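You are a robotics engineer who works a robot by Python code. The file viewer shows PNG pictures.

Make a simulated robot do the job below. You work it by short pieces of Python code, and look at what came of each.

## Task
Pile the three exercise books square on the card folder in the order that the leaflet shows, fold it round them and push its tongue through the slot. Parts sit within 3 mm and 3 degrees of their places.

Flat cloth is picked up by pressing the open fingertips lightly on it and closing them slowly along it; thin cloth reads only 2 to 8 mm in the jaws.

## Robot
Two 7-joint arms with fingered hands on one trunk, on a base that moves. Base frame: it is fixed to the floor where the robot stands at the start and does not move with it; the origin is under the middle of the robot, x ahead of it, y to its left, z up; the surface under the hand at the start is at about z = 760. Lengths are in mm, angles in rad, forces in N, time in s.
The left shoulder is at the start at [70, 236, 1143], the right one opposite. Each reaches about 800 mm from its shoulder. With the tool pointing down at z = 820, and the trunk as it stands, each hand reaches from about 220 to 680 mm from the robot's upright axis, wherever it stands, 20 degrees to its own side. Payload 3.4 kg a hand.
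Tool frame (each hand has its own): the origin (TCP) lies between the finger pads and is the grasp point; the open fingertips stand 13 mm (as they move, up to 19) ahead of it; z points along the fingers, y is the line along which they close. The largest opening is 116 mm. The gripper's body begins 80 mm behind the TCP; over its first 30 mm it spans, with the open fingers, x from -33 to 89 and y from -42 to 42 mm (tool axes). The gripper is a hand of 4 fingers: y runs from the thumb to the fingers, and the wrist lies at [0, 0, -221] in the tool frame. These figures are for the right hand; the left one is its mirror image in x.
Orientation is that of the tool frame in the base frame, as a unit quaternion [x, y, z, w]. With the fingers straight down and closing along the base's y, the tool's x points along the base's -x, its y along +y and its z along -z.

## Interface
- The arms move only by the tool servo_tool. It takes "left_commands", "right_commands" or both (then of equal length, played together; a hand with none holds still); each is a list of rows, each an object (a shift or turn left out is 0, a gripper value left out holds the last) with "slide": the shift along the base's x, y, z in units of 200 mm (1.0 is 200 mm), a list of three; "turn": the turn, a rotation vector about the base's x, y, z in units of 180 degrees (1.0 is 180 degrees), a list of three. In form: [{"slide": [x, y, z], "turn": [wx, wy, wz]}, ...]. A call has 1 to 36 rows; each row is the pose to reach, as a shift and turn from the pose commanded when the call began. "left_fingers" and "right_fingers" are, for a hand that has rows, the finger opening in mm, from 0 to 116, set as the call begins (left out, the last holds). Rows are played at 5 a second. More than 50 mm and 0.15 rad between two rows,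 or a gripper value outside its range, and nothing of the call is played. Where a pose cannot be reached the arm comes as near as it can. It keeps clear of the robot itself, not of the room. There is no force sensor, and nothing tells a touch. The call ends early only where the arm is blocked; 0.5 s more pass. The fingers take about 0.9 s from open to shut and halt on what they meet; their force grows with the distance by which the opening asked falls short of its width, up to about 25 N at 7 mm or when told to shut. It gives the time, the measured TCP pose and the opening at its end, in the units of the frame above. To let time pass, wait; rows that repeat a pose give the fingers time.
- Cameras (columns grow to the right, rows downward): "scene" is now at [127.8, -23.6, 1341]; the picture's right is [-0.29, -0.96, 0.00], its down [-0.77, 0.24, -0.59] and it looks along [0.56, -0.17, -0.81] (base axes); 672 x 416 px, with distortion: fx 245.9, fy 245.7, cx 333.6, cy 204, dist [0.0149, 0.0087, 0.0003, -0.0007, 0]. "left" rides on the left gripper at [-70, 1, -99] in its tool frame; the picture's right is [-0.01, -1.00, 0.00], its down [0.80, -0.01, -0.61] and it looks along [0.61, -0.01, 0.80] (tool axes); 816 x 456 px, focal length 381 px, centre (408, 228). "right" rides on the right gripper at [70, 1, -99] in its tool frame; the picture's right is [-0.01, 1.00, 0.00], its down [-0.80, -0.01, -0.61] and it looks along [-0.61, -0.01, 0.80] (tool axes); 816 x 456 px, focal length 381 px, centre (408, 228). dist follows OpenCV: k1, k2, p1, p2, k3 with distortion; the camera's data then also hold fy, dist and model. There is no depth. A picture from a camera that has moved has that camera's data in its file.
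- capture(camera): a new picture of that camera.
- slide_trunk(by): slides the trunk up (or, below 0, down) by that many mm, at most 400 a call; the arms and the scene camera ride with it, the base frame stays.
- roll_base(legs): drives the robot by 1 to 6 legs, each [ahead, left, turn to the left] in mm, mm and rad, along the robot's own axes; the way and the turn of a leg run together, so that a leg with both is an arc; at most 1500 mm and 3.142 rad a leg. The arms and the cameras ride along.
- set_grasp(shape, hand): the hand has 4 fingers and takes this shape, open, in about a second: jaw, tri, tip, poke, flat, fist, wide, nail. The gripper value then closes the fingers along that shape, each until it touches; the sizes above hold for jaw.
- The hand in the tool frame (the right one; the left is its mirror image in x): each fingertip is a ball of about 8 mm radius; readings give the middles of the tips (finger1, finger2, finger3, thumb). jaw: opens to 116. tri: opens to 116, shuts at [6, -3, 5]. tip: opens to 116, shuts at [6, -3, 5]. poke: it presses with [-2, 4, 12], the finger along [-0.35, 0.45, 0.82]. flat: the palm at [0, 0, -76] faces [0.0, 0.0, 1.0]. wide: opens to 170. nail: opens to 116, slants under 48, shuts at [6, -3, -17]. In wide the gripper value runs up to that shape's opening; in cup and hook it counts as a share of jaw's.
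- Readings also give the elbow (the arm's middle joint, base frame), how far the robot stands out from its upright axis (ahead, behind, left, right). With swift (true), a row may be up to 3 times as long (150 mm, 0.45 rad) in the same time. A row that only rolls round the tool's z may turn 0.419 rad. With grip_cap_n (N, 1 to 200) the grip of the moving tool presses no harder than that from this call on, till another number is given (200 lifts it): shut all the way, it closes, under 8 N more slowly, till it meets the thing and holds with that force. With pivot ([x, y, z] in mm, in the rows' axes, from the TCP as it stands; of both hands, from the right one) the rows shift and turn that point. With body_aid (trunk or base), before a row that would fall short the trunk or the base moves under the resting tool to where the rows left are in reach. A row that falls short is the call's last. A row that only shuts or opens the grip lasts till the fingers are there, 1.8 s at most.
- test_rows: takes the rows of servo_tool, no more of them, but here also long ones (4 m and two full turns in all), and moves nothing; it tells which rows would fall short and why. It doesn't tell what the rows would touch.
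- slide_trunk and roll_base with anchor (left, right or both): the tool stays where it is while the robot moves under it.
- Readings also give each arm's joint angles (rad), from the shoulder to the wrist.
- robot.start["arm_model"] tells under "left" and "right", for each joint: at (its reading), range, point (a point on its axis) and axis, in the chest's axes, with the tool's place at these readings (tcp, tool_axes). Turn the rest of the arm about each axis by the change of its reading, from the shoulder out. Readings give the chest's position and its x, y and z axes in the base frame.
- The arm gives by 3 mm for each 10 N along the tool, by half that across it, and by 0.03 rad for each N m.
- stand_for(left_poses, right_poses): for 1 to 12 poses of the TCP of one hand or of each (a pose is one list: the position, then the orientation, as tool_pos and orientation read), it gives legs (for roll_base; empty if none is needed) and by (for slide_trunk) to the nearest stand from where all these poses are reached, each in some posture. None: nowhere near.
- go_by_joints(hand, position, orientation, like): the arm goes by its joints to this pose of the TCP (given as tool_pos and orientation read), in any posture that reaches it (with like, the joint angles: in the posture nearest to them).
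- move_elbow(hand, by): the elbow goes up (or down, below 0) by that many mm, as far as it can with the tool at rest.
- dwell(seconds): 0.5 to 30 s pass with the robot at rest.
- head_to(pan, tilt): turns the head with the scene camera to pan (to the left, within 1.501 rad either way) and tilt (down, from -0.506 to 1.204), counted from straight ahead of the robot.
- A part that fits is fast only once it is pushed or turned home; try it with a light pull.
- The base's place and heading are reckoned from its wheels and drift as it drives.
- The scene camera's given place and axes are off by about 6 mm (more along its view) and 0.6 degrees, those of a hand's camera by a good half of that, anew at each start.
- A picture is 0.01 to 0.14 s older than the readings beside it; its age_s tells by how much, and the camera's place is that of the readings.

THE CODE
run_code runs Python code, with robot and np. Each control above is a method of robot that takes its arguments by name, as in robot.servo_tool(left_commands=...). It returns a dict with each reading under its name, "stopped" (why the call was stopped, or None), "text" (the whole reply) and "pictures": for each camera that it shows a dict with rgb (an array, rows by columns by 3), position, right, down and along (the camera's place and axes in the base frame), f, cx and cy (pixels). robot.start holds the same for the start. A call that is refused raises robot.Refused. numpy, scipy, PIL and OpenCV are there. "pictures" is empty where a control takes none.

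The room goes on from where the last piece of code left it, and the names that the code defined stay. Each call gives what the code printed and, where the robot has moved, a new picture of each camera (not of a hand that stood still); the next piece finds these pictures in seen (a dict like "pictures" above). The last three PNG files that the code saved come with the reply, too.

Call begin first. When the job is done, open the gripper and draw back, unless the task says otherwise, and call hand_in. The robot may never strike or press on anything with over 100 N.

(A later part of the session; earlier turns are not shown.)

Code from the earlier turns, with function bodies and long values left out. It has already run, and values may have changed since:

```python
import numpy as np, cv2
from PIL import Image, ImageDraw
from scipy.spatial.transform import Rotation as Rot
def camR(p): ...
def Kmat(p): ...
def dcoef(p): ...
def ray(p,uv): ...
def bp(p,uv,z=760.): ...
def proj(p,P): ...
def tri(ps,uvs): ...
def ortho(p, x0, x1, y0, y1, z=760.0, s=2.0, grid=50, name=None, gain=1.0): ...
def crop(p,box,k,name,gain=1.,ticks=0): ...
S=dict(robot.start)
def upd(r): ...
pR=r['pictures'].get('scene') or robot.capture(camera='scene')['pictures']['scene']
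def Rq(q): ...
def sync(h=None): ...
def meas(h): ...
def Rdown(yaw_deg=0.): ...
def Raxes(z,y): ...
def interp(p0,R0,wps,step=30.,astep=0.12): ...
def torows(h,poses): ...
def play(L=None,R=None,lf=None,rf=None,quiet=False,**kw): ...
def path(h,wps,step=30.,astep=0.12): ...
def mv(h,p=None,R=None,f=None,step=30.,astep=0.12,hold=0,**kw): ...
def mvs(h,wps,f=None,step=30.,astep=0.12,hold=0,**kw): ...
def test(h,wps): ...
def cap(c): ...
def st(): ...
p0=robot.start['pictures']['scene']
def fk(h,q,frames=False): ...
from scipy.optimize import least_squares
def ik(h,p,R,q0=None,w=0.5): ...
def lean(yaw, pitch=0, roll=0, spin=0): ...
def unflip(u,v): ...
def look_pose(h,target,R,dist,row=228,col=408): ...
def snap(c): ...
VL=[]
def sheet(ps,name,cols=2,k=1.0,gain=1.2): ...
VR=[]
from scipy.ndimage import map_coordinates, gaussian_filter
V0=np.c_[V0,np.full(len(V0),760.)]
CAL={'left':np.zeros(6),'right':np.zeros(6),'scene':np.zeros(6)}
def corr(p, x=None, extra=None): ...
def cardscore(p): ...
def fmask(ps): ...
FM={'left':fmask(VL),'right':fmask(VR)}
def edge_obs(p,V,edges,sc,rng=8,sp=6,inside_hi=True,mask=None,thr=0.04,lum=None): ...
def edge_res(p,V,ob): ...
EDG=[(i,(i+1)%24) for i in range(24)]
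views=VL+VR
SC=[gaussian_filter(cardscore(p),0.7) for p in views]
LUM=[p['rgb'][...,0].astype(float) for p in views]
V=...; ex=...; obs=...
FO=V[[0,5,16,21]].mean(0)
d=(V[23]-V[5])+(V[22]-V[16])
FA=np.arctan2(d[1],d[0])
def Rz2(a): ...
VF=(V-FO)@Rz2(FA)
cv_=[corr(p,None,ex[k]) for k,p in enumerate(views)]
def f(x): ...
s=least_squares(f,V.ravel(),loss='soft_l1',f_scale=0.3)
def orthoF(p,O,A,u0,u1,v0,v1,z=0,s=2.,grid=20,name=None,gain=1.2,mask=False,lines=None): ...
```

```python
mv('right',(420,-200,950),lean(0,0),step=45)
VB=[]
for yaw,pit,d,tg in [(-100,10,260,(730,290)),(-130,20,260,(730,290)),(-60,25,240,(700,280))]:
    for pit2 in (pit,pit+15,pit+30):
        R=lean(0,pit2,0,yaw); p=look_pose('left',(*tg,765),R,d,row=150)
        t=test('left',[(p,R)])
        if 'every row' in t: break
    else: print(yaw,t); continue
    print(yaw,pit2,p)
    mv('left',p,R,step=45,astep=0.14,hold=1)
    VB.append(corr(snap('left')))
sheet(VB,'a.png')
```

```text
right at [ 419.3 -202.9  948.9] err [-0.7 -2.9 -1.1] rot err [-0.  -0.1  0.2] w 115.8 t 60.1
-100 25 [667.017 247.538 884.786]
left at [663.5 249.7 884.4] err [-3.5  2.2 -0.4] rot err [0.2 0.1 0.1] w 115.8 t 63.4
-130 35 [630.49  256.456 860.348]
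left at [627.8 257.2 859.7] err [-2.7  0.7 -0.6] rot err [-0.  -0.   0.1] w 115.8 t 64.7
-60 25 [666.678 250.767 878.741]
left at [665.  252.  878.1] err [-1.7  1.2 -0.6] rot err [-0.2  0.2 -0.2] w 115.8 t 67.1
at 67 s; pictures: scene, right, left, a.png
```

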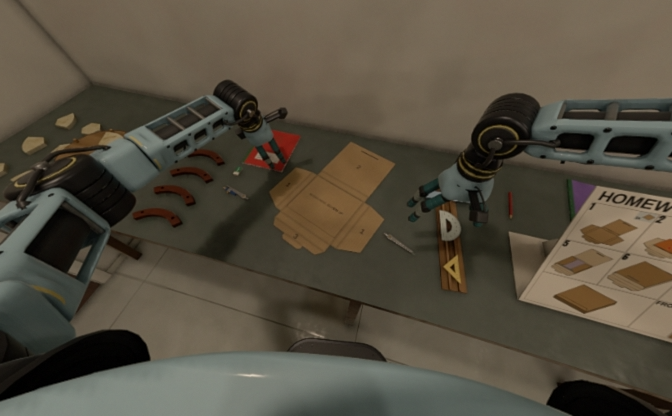

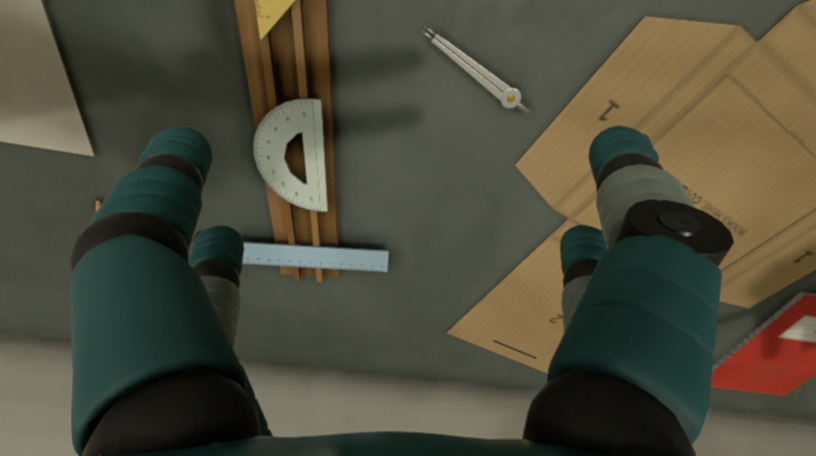

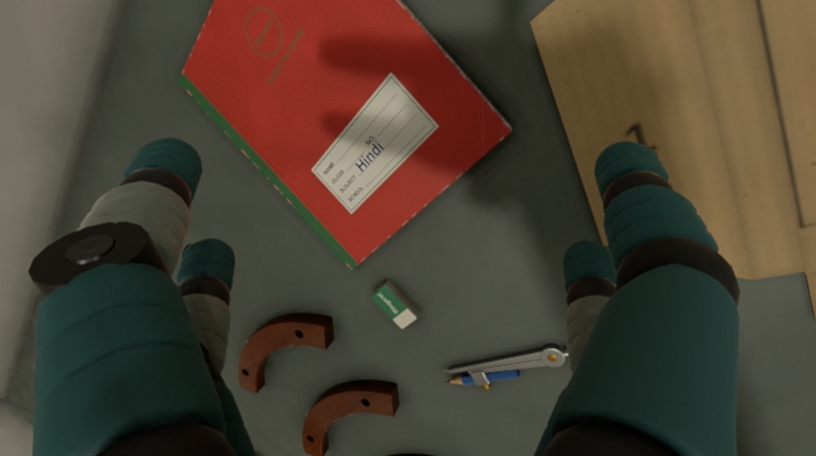

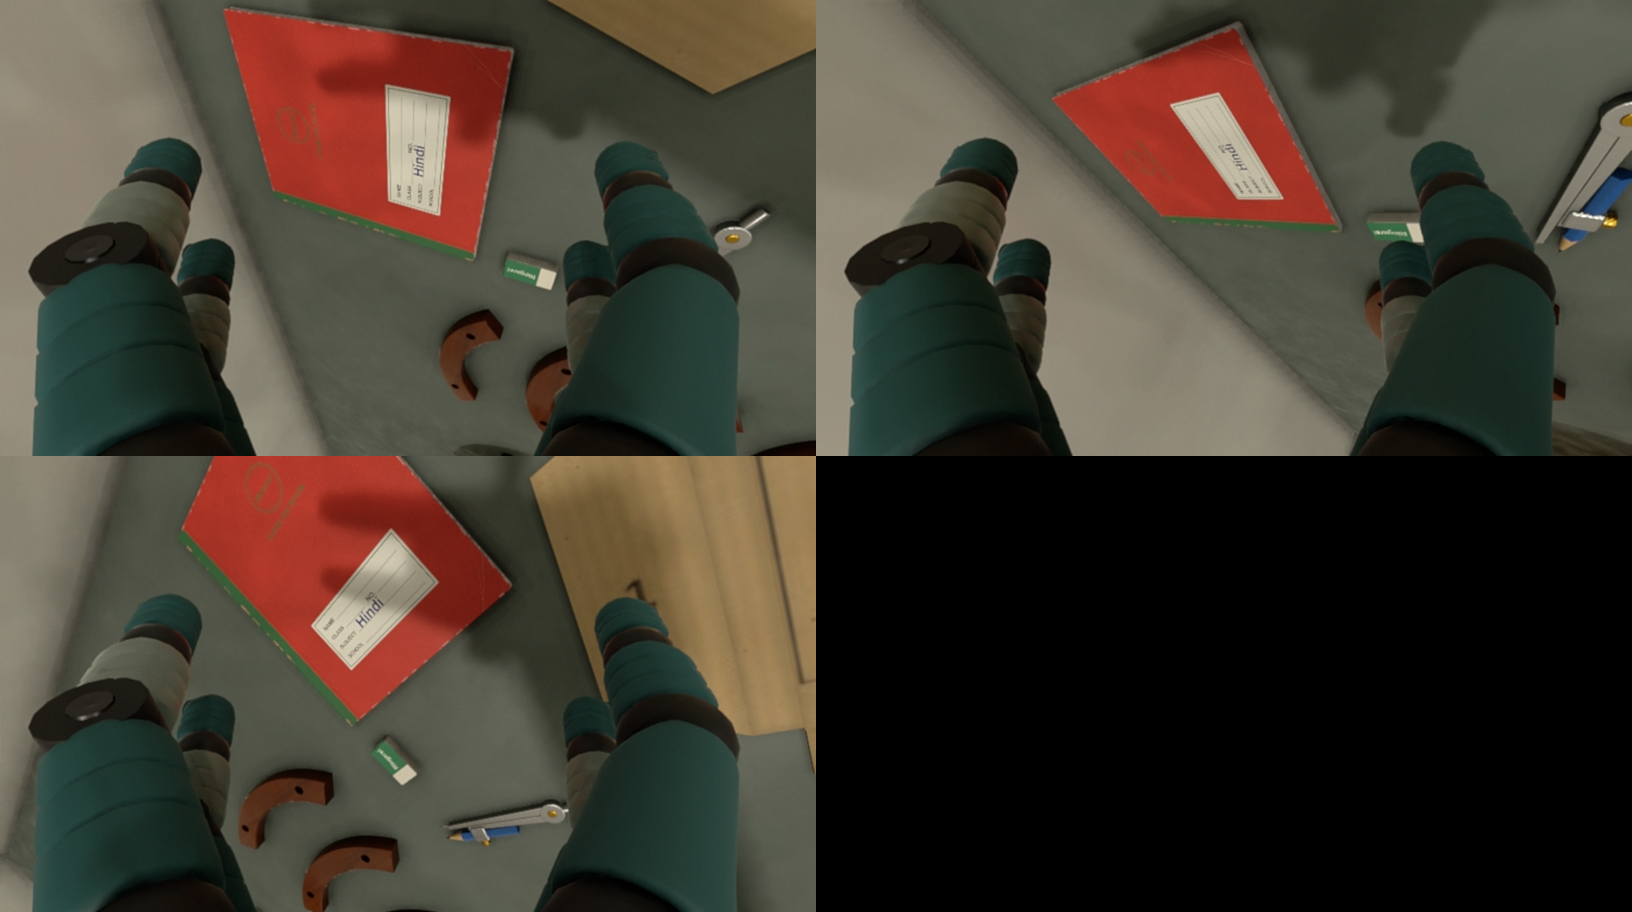

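```python
def rect(x):
    cx,cy,a,L,W,z=x  # a: direction of the long side (towards the top of the cover)
    return np.array([[L/2,W/2,0],[L/2,-W/2,0],[-L/2,-W/2,0],[-L/2,W/2,0]])@Rz2(a).T+[cx,cy,z]
def chroma(p):
    a=gaussian_filter(p['rgb'].astype(float),(0.7,0.7,0))+4; return a/a.sum(2,keepdims=True)
def bookscore(p,col):
    c=chroma(p)
    if col=='red' or col=='orange': return np.maximum((c[...,0]-0.36)*0.6,(c[...,1]-0.37)*1.5)
    if col=='purple': return np.maximum((c[...,2]-c[...,1]+0.03)*0.8,(c[...,1]-0.37)*1.5)
for q,uv in [(VB[0],[(273,199),(224,10),(512,50),(473,261)])]:
    print(bp(q,uv,766))
# label corners by triangulation
for a,b,c in [((386,85),(1170-816,104),(392,529-456)),((450,97),(1220-816,93),(439,582-456)),((440,215),(1283-816,197),(351,670-456)),((388,201),(1238-816,199),(311,626-456))]:
    print(tri(VB,[a,b,c]))
orthoF(VB,np.array([750,290,766.]),np.radians(-11),-120,120,-120,120,s=4,name='a.png')
orthoF(VB[1],np.array([750,290,766.]),np.radians(-11),-120,120,-120,120,s=4,name='b.png');
```

```text
[[868.178 343.046 766.   ]
 [834.593 194.937 766.   ]
 [654.901 229.42  766.   ]
 [684.079 376.459 766.   ]]
(array([728.48 , 245.269, 765.758]), [array([0.6, 1.2]), array([-1.2, -1.7]), array([-0.9,  0.5])])
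(array([689.522, 253.636, 764.757]), [array([0.6, 1.9]), array([-1.9, -3.2]), array([-1.3,  1.1])])
(array([706.341, 338.429, 765.012]), [array([-0.,  1.]), array([-0.2, -0.7]), array([ 0.1, -0.2])])
(array([746.445, 331.2  , 765.396]), [array([0.8, 1. ]), array([-1. , -1.6]), array([-0.9,  0.5])])
at 67 s; pictures: a.png, b.png
```

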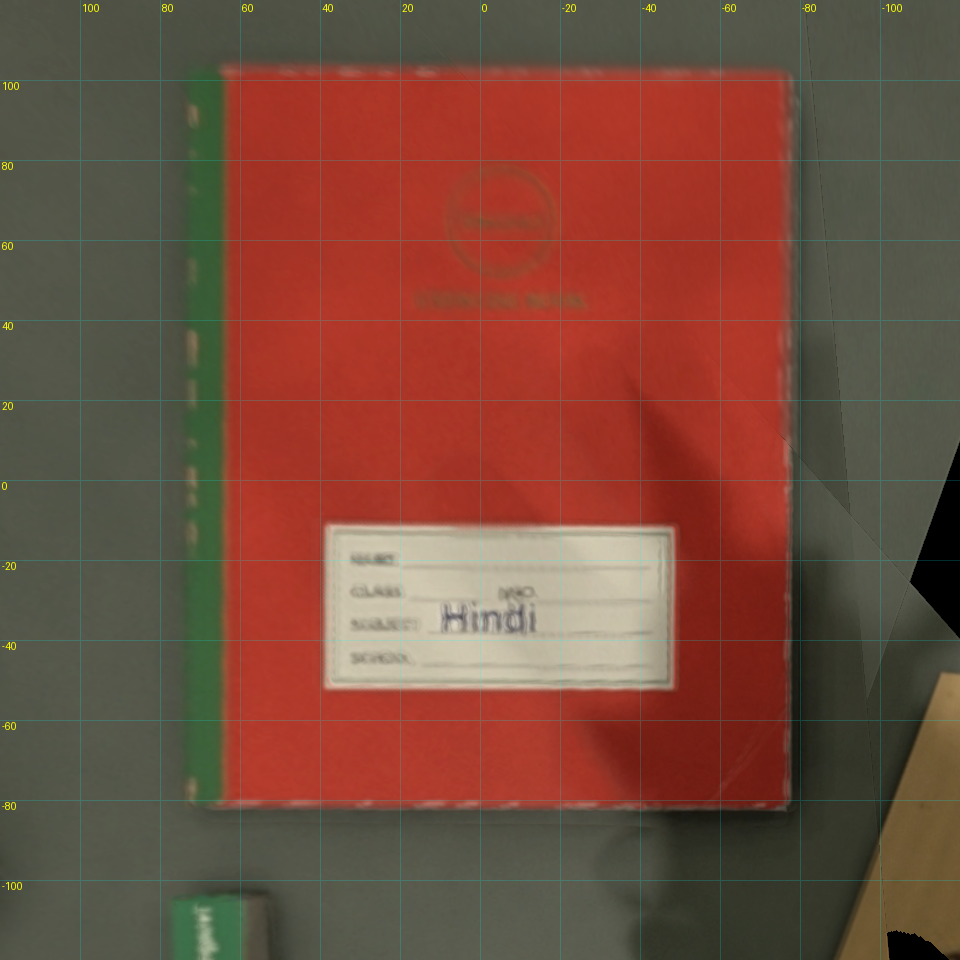

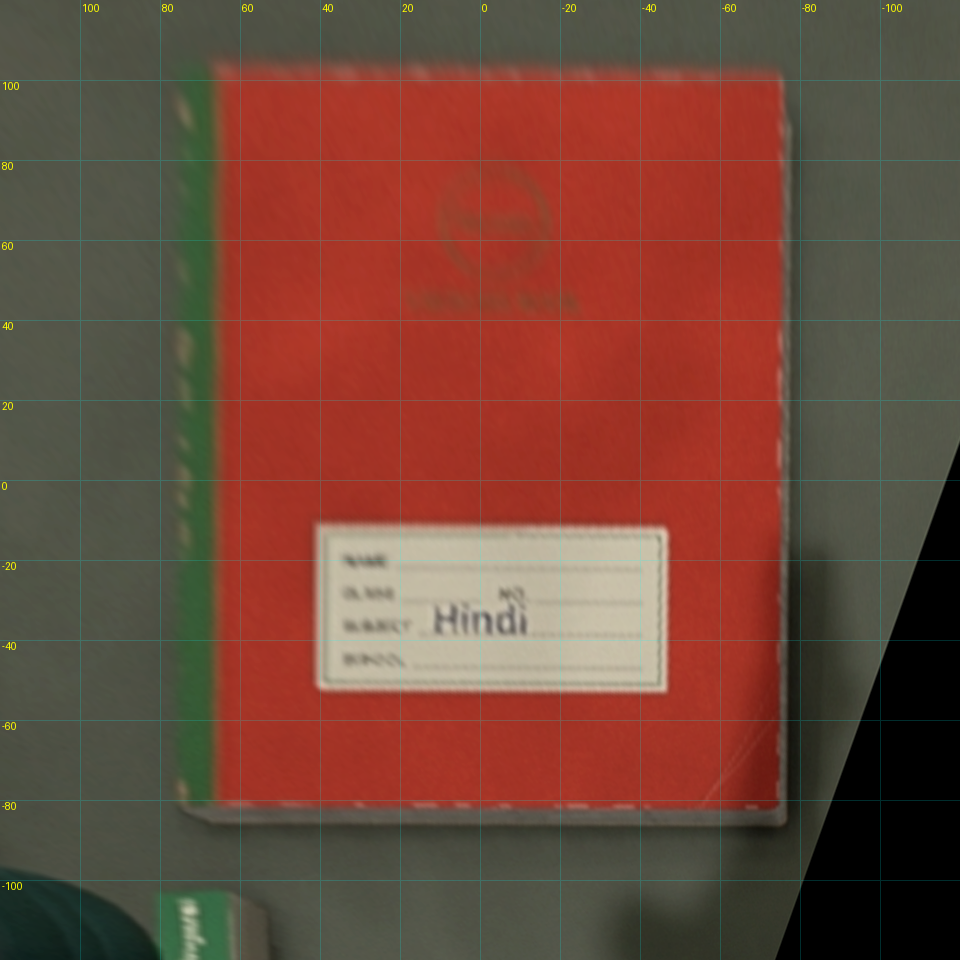

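```python
mvs('left',[((560,230,930),lean(-90,0)),((480,130,900),lean(-90,0))],step=45,astep=0.14)
Rr=lean(90,45)
pp=look_pose('right',(480,130,895),Rr,250,row=190); print(pp)
print(test('right',[((440,-160,920),lean(60,20)),(pp,Rr)]))
```

```text
left at [477.3 131.6 900.4] err [-2.7  1.6  0.4] rot err [ 0.2 -0.2  0.2] w 115.8 t 69.3
[478.774   6.291 932.321]
every row is in reach
right fingertips at the last pose, as now bent (base frame): [[412.0, -4.0, 915.0], [412.0, 22.0, 942.0], [544.0, 22.0, 942.0], [544.0, -5.0, 915.0]]
at 69 s; pictures: scene, left
```

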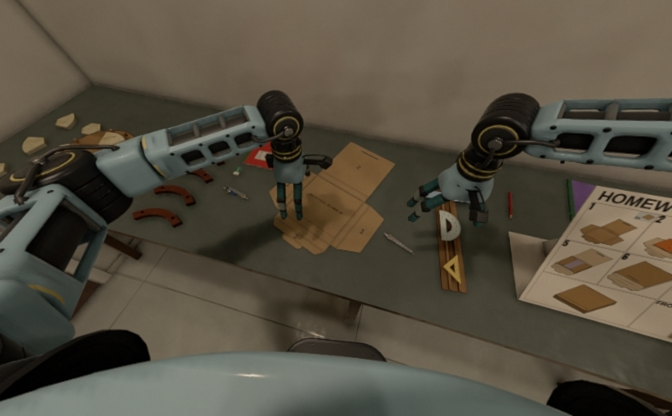

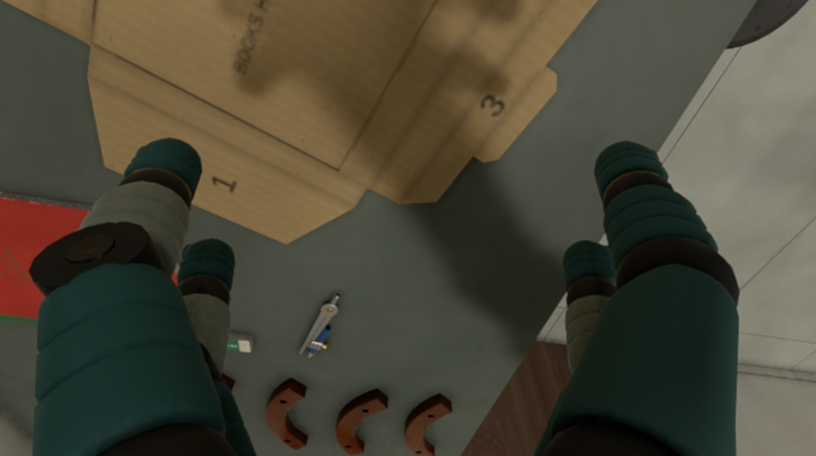

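```python
mvs('right',[((440,-160,920),lean(60,20)),((479,0,900),lean(90,48))],step=40,astep=0.14)
def grasp(h,shape):
    r=upd(robot.set_grasp(shape=shape,hand=h)); print(shape,S[h+'_gripper_width'],S[h+'_fingertips'],S[h+'_tool_pos']); return r
def fing(h,w,n=3,**kw):
    r=mv(h,None,None,f=w,hold=n-1,quiet=True,**kw); print(w,'->',S[h+'_gripper_width'],S[h+'_fingertips'],S[h+'_tool_pos']); return r
FP=[]
grasp('left','wide'); FP.append(corr(snap('right')))
fing('left',151); FP.append(corr(snap('right')))
fing('left',130); fing('left',100)
grasp('left','nail'); FP.append(corr(snap('right')))
for w in (70,48,35,20,0):
    fing('left',w); FP.append(corr(snap('right')))
def flip(p): return {'rgb':p['rgb'][::-1,::-1]}
sheet([flip(p) for p in FP[:4]],'a.png'); sheet([flip(p) for p in FP[4:]],'b.png')
```

```text
right at [477.6  -1.3 899.2] err [-1.4 -1.3 -0.8] rot err [-0.1  0.   0. ] w 115.8 t 73.6
wide 169.3 [[-19.0, 93.0, -12.8], [19.0, 92.4, -12.8], [19.3, -93.1, -12.8], [-19.7, -93.4, -12.7]] [477.3, 131.6, 900.5]
151 -> 149.7 [[-18.2, 84.6, -6.6], [18.5, 84.4, -5.2], [19.0, -84.1, -6.2], [-19.2, -83.4, -5.9]] [477.3, 131.6, 900.5]
130 -> 131.1 [[-18.7, 71.9, 0.7], [18.9, 71.7, 0.9], [19.5, -72.1, 0.6], [-19.6, -73.4, 0.1]] [477.3, 131.6, 900.5]
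100 -> 99.5 [[-18.9, 57.1, 5.1], [18.7, 56.9, 5.9], [19.0, -58.6, 3.6], [-19.1, -57.9, 5.5]] [477.3, 131.6, 900.5]
nail 115.5 [[-18.9, 66.0, 3.5], [19.3, 65.9, 3.4], [19.0, -66.0, 3.5], [-19.2, -66.3, 5.5]] [477.3, 131.6, 900.5]
70 -> 69.7 [[-19.2, 42.4, 3.2], [18.5, 43.3, 3.3], [18.0, -43.2, 3.0], [-18.5, -42.5, 3.2]] [477.3, 131.6, 900.5]
48 -> 47.8 [[-18.0, 27.7, -13.3], [18.9, 28.1, -13.2], [18.6, -28.2, -13.4], [-18.3, -29.2, -13.2]] [477.3, 131.6, 900.5]
35 -> 34.0 [[-18.7, 23.9, -18.0], [18.7, 23.8, -17.5], [19.0, -24.0, -17.3], [-18.8, -25.5, -16.3]] [477.3, 131.6, 900.5]
20 -> 19.4 [[-19.5, 17.5, -17.3], [18.9, 18.5, -16.8], [19.4, -18.2, -16.7], [-18.6, -18.7, -17.4]] [477.3, 131.6, 900.5]
0 -> 0.0 [[-18.6, 4.8, -19.1], [19.3, 5.4, -19.5], [19.1, -5.0, -18.6], [-19.5, -4.6, -18.5]] [477.3, 131.6, 900.5]
at 87 s; pictures: scene, right, left, a.png, b.png
```

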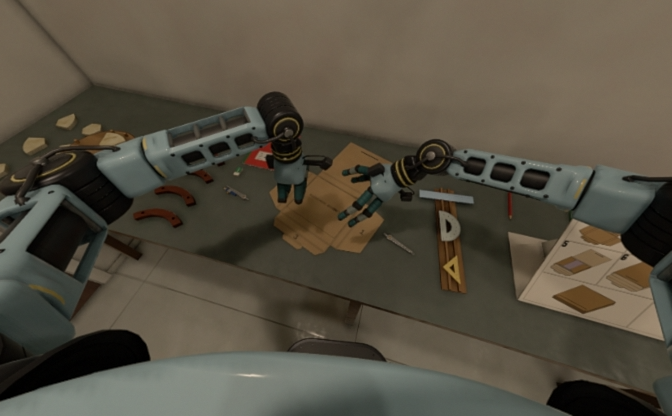

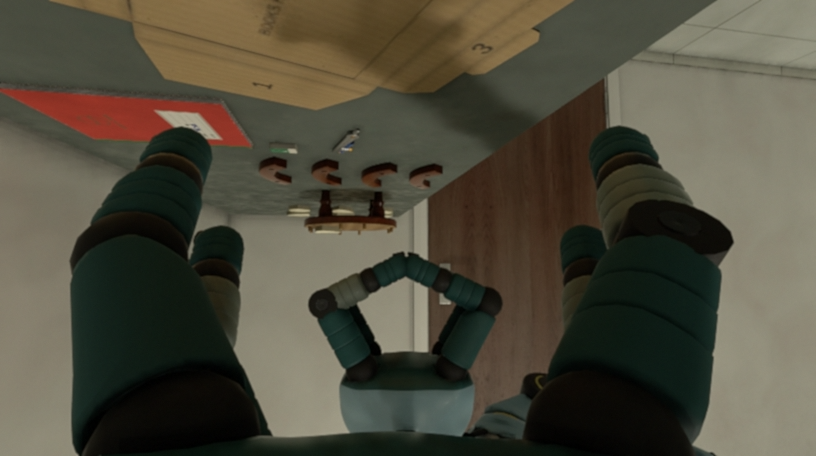

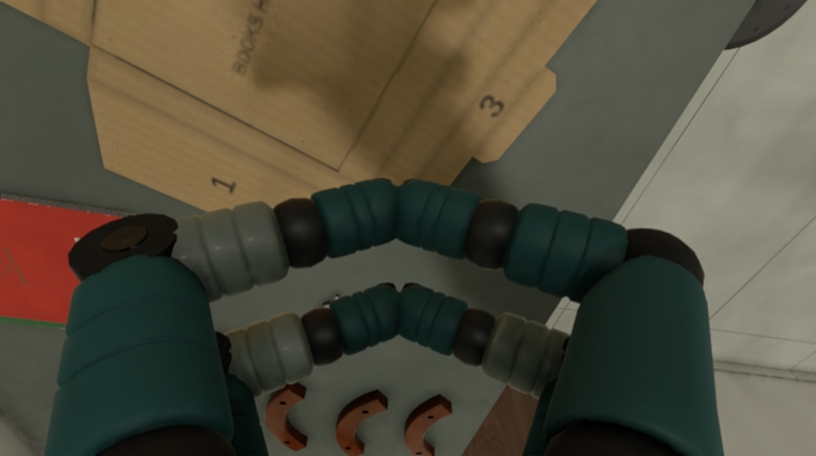

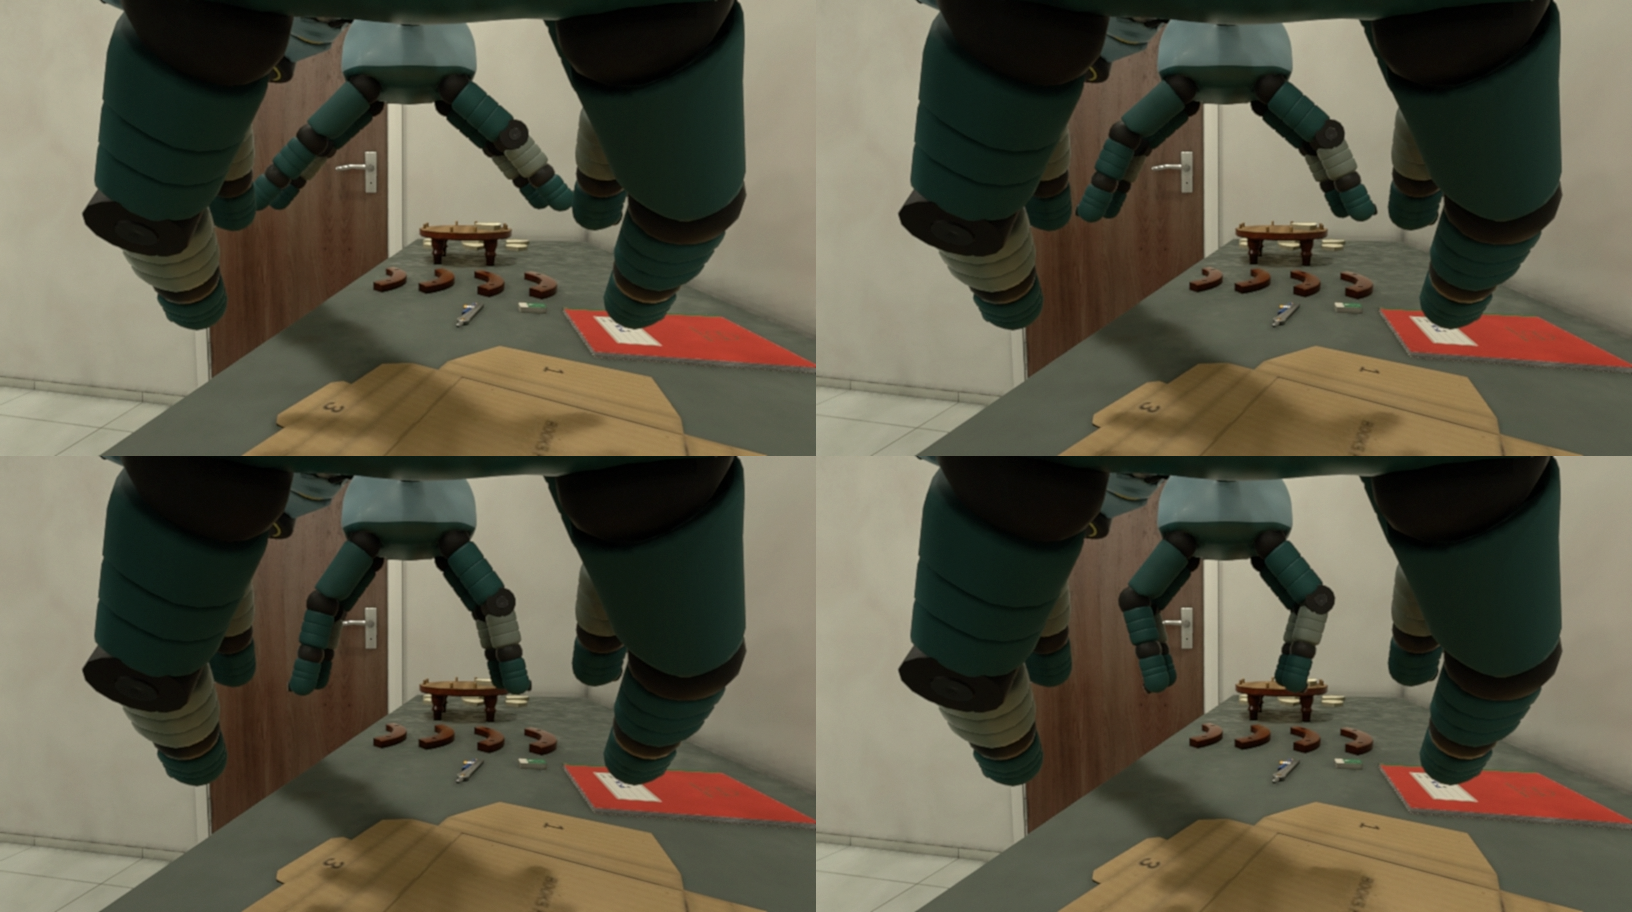

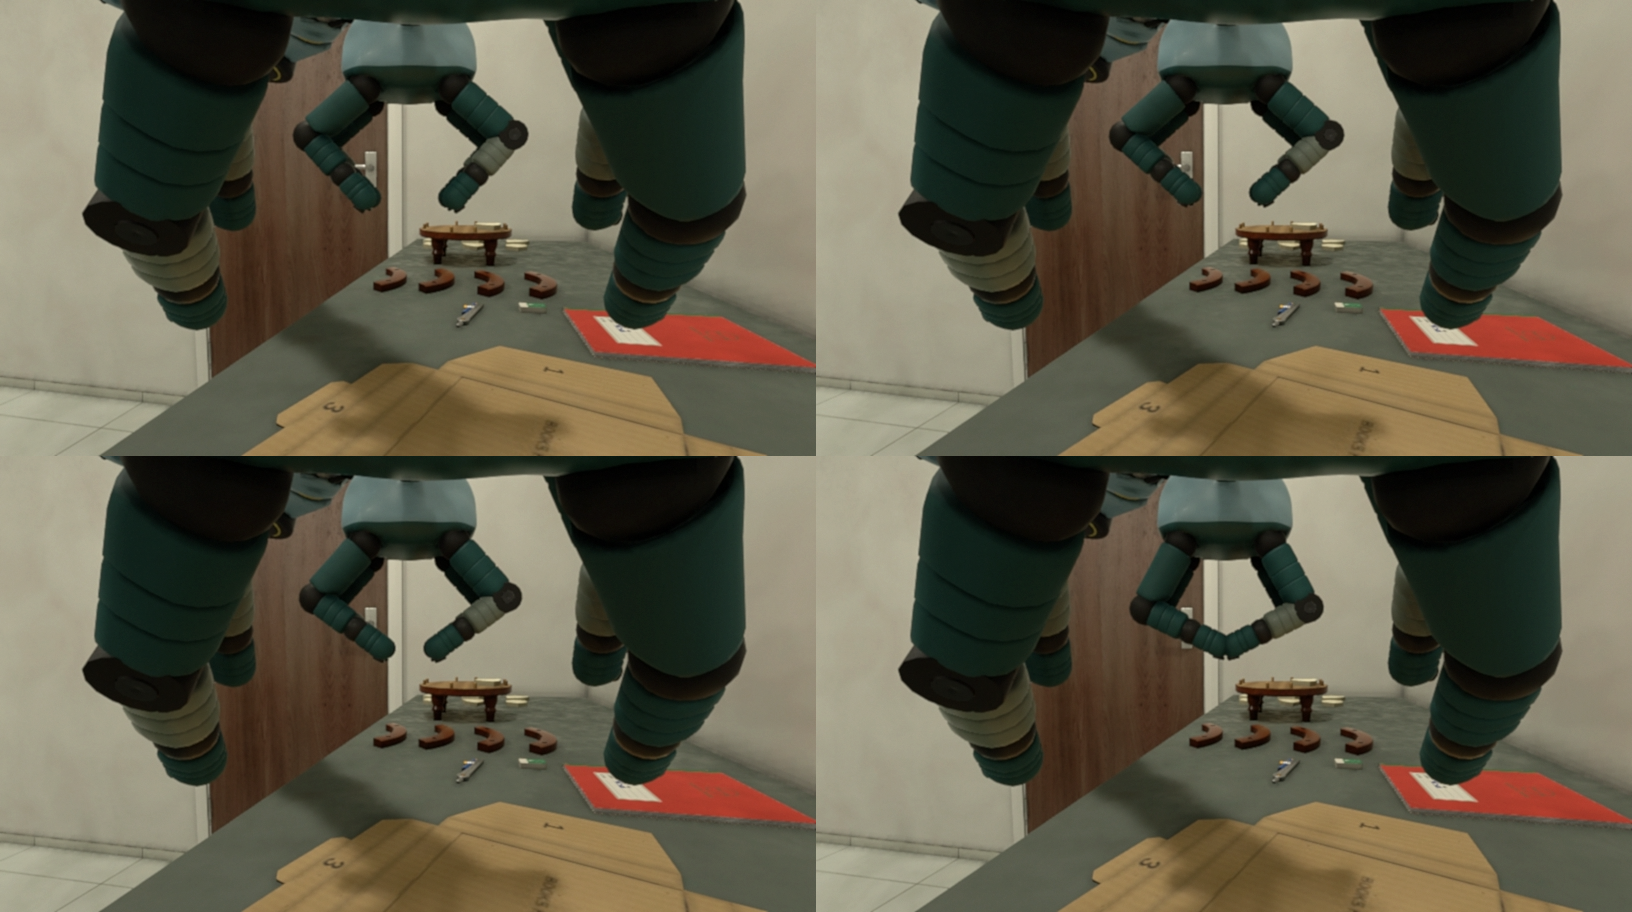

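```python
fing('left',35)
mv('right',(479,42,872),lean(90,48),step=20)
N=[]
for w in (35,48,20,80):
    fing('left',w); q=corr(snap('right')); q['ft']=np.array(S['left_fingertips']); q['lp']=meas('left'); N.append(q)
def sideview(q,x=-19,y0=-60,y1=60,z0=-60,z1=20,s=7):
    p,R=q['lp']; W=int((y1-y0)*s);H=int((z1-z0)*s)
    Z,Y=np.meshgrid(z0+(np.arange(H)+.5)/s,y0+(np.arange(W)+.5)/s,indexing='ij')
    uv=proj(q,R.apply(np.c_[np.full(Z.size,x),Y.ravel(),Z.ravel()])+p).astype(np.float32)
    im=cv2.remap(q['rgb'],uv[:,0].reshape(H,W),uv[:,1].reshape(H,W),cv2.INTER_CUBIC)
    im=(255*(im/255.)**0.55).astype(np.uint8)
    I=Image.fromarray(im);d=ImageDraw.Draw(I)
    for y in range(y0,y1,10): d.line([(y-y0)*s,0,(y-y0)*s,8],fill='yellow'); d.text(((y-y0)*s+2,8),str(y),fill='yellow')
    for z in range(z0,z1,10): d.line([0,(z-z0)*s,8,(z-z0)*s],fill='yellow'); d.text((10,(z-z0)*s),str(z),fill='yellow')
    for t in q['ft']:
        if t[0]*x>0: c=((t[1]-y0)*s,(t[2]-z0)*s); d.ellipse([c[0]-8*s,c[1]-8*s,c[0]+8*s,c[1]+8*s],outline='red')
    return {'rgb':np.array(I)}
sheet([sideview(q) for q in N],'a.png',gain=1)
```

```text
35 -> 34.4 [[-18.6, 25.3, -17.2], [19.6, 25.4, -17.5], [18.7, -25.2, -17.0], [-18.5, -24.7, -17.7]] [477.3, 131.6, 900.5]
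right at [478.1  42.2 870.7] err [-0.9  0.2 -1.3] rot err [-0.   0.1  0. ] w 115.8 t 90.0
35 -> 34.4 [[-18.6, 25.3, -17.2], [19.6, 25.4, -17.5], [18.7, -25.2, -17.0], [-18.5, -24.7, -17.7]] [477.3, 131.8, 900.5]
48 -> 47.6 [[-18.6, 28.9, -14.1], [18.8, 28.8, -14.3], [19.2, -28.6, -14.5], [-19.3, -29.2, -14.1]] [477.3, 131.8, 900.4]
20 -> 19.0 [[-19.2, 17.4, -18.6], [19.0, 17.5, -18.1], [19.0, -16.5, -18.9], [-19.3, -18.2, -17.1]] [477.3, 131.8, 900.4]
80 -> 81.0 [[-18.5, 48.8, 4.7], [19.6, 48.2, 5.0], [19.4, -48.3, 4.6], [-18.7, -48.3, 5.8]] [477.3, 131.8, 900.4]
at 95 s; pictures: scene, right, left, a.png
```

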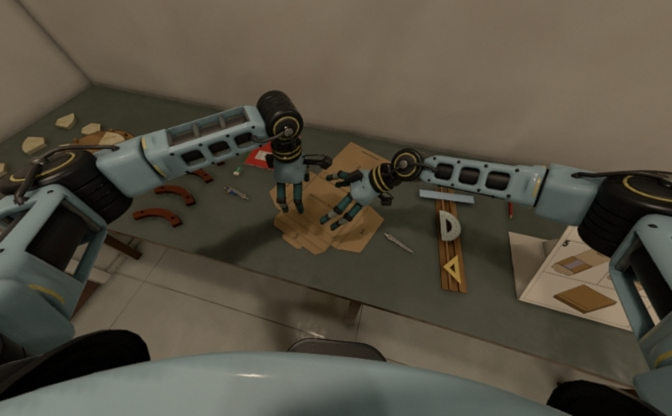

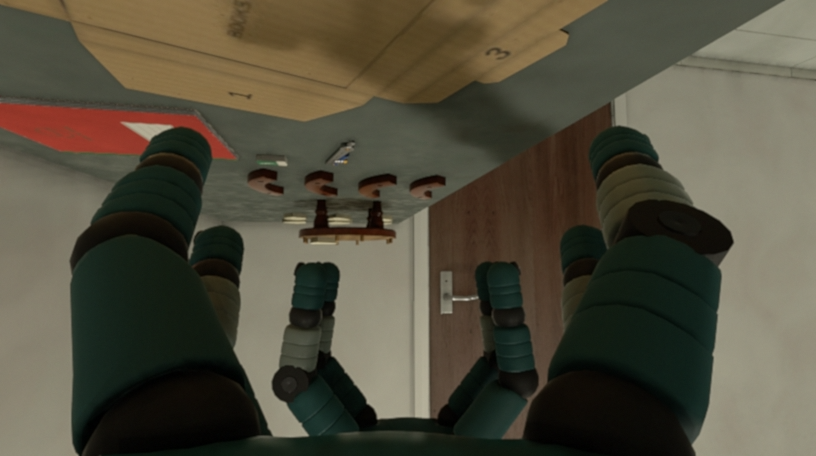

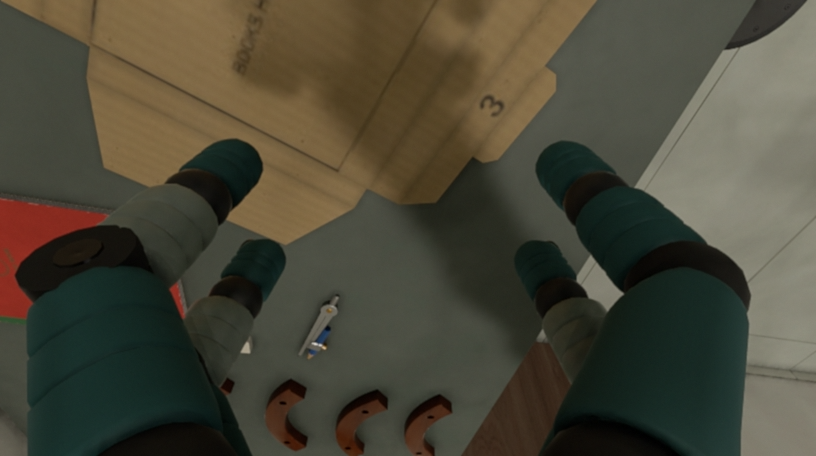

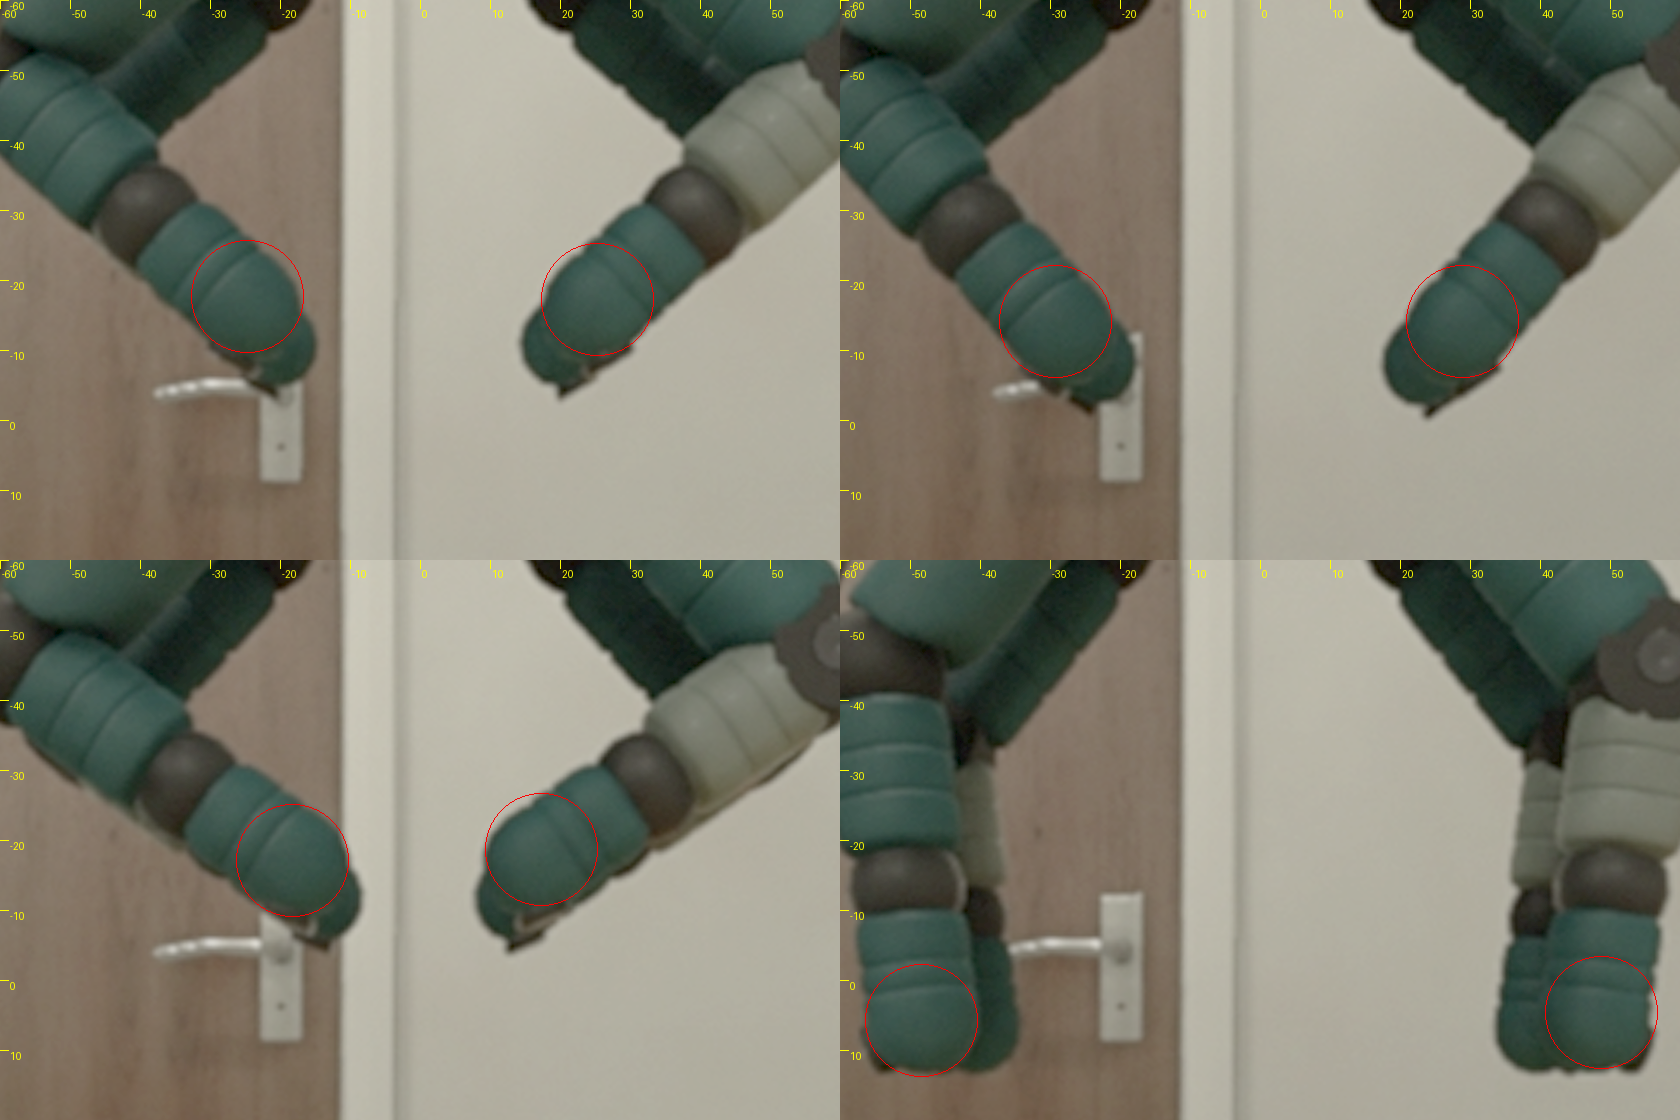

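```python
mvs('right',[((470,-60,920),lean(90,40)),((400,-230,1000),lean(0,0))],step=40,astep=0.14)
grasp('left','wide')
mv('left',(420,330,960),lean(30,0),step=40,astep=0.14); c1=corr(snap('left'))
mv('left',(380,420,960),lean(60,-10),step=40,astep=0.14); c2=corr(snap('left'))
upd(robot.head_to(pan=-1.4,tilt=1.0)); s1=snap('scene')
sheet([c1,c2],'a.png',cols=1,k=1.5,gain=1.5)
crop(s1,(0,0,672,416),2,'b.png',1.4)
print(bp(pR,[(515,187),(466,167)],760), bp(p0,[(326,342),(275,385),(370,357)],0))
```

```text
right at [ 400.4 -230.9  999.5] err [ 0.4 -0.9 -0.5] rot err [0.3 0.  0.1] w 115.8 t 98.4
wide 168.4 [[-19.2, 93.1, -13.2], [18.7, 92.7, -11.2], [19.9, -93.3, -11.6], [-19.1, -93.4, -12.7]] [477.3, 131.2, 900.5]
left at [417.  331.  960.4] err [-3.   1.   0.4] rot err [-0.1 -0.4  0. ] w 166.5 t 102.9
left at [375.7 421.9 960.7] err [-4.3  1.9  0.7] rot err [-0.2 -0.3  0. ] w 166.5 t 104.2
[[  -89.899  -977.059   760.   ]
 [   81.789 -1005.579   760.   ]] [[ 295.135  -37.624    0.   ]
 [ 205.067  218.888    0.   ]
 [ 177.799 -215.441    0.   ]]
at 106 s; pictures: scene, right, left, a.png, b.png
```

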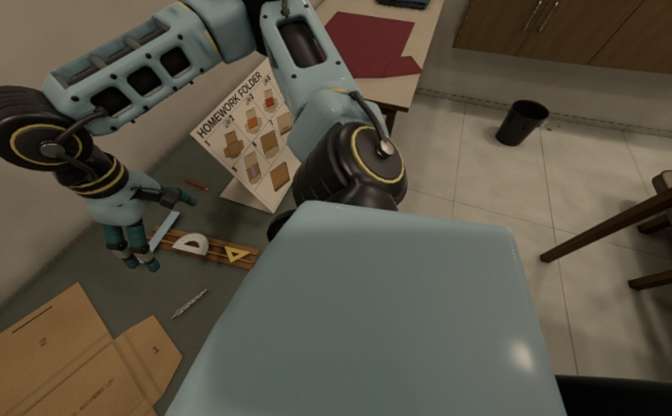

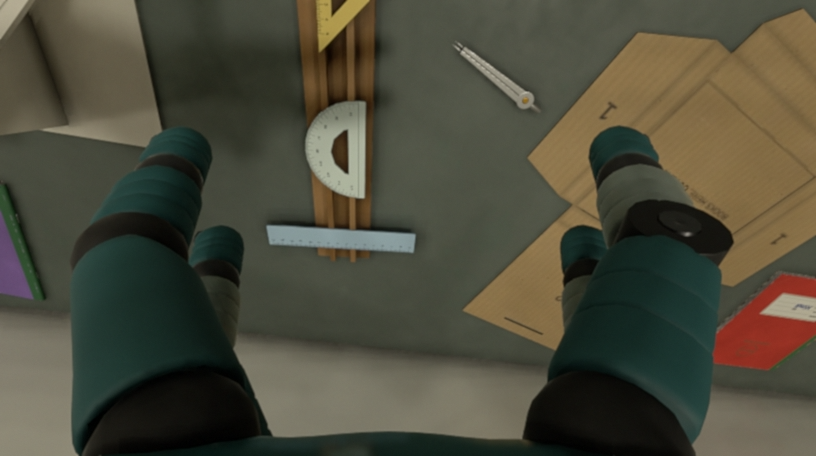

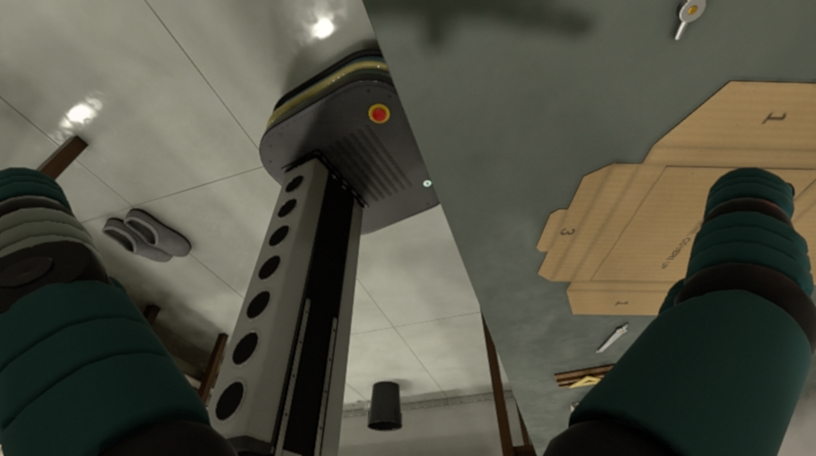

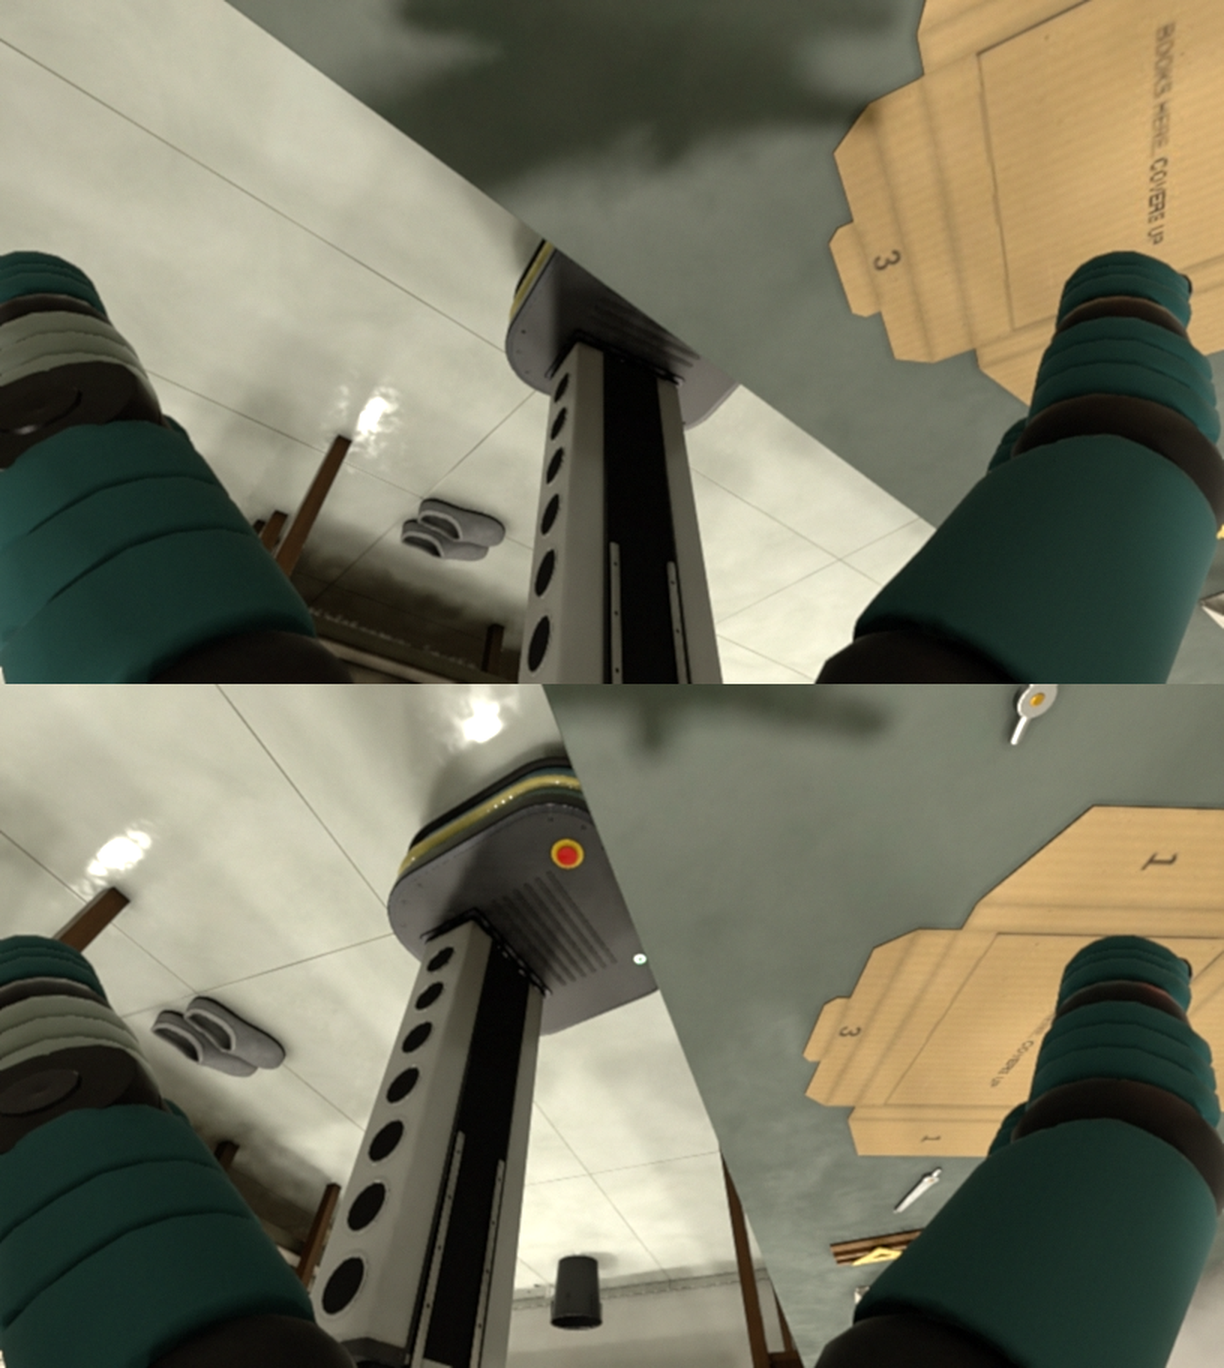

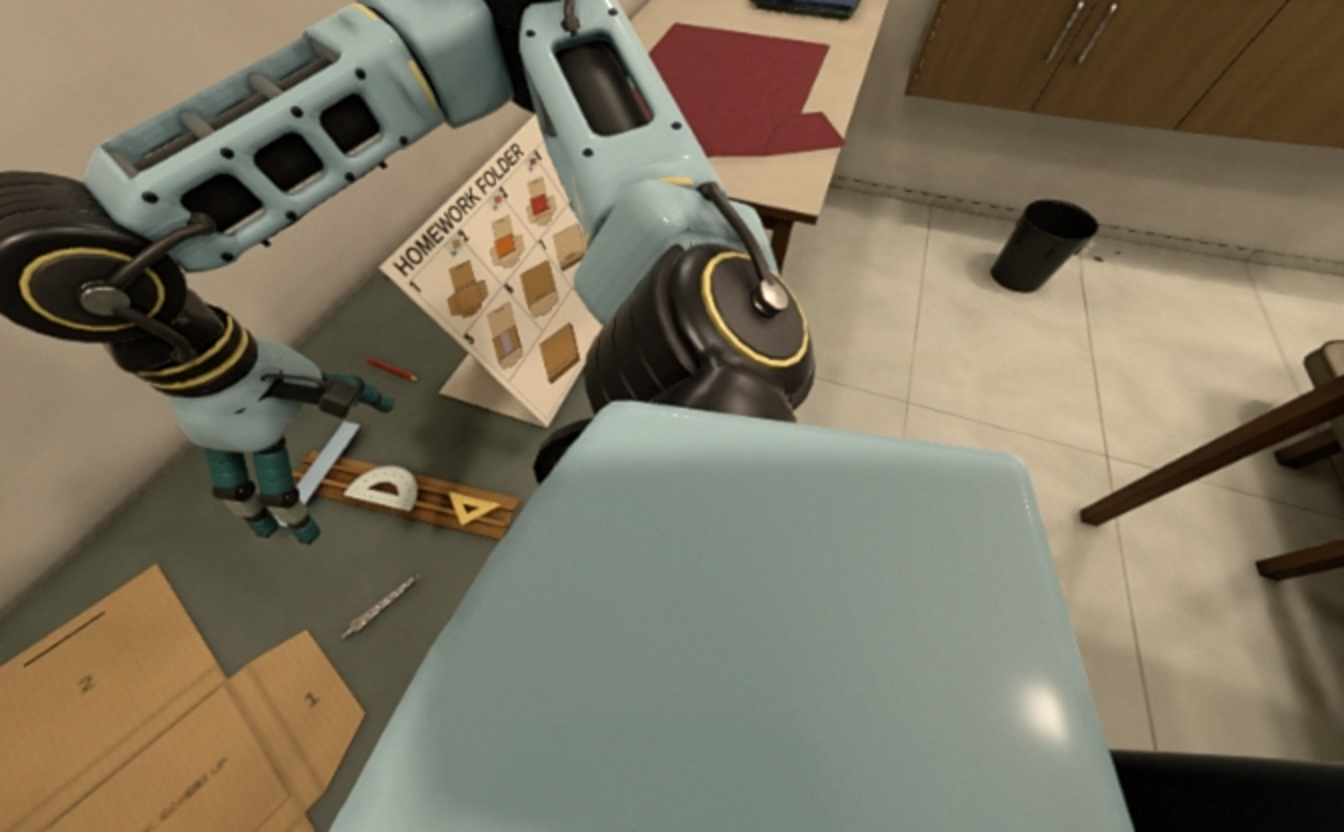

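```python
upd(robot.head_to(pan=0.0,tilt=1.2)); s2=snap('scene')
crop(s2,(0,0,672,416),2,'a.png',1.5,ticks=50)
def c(u,v,k=1.5,off=0): return (u/k,(v-off)/k)
for a,b in [(c(583,341),c(478,921,off=684)),(c(672,380),c(541,992,off=684)),(c(614,543),c(460,1133,off=684)),(c(345,438),c(120,893,off=684))]:
    print(tri([c1,c2],[a,b]))
ortho(c2,-500,500,-500,500,z=230,s=0.9,grid=100,name='b.png',gain=1.6)
ortho(p0,-300,900,-1400,1400,z=0,s=0.55,grid=100,name='c.png',gain=1.6);
```

```text
(array([-56.063,  97.829, 260.467]), [array([-0. ,  0.1]), array([ 0.1, -0.1])])
(array([-55.311, -88.172, 261.523]), [array([-0.2,  1.1]), array([ 0.6, -0.9])])
(array([-60.756,  38.209, 638.294]), [array([-0.1,  0.9]), array([ 0.4, -0.8])])
(array([-861.309,  399.752,  -27.328]), [array([-0. ,  0.1]), array([ 0.1, -0.1])])
at 108 s; pictures: scene, a.png, b.png, c.png
```

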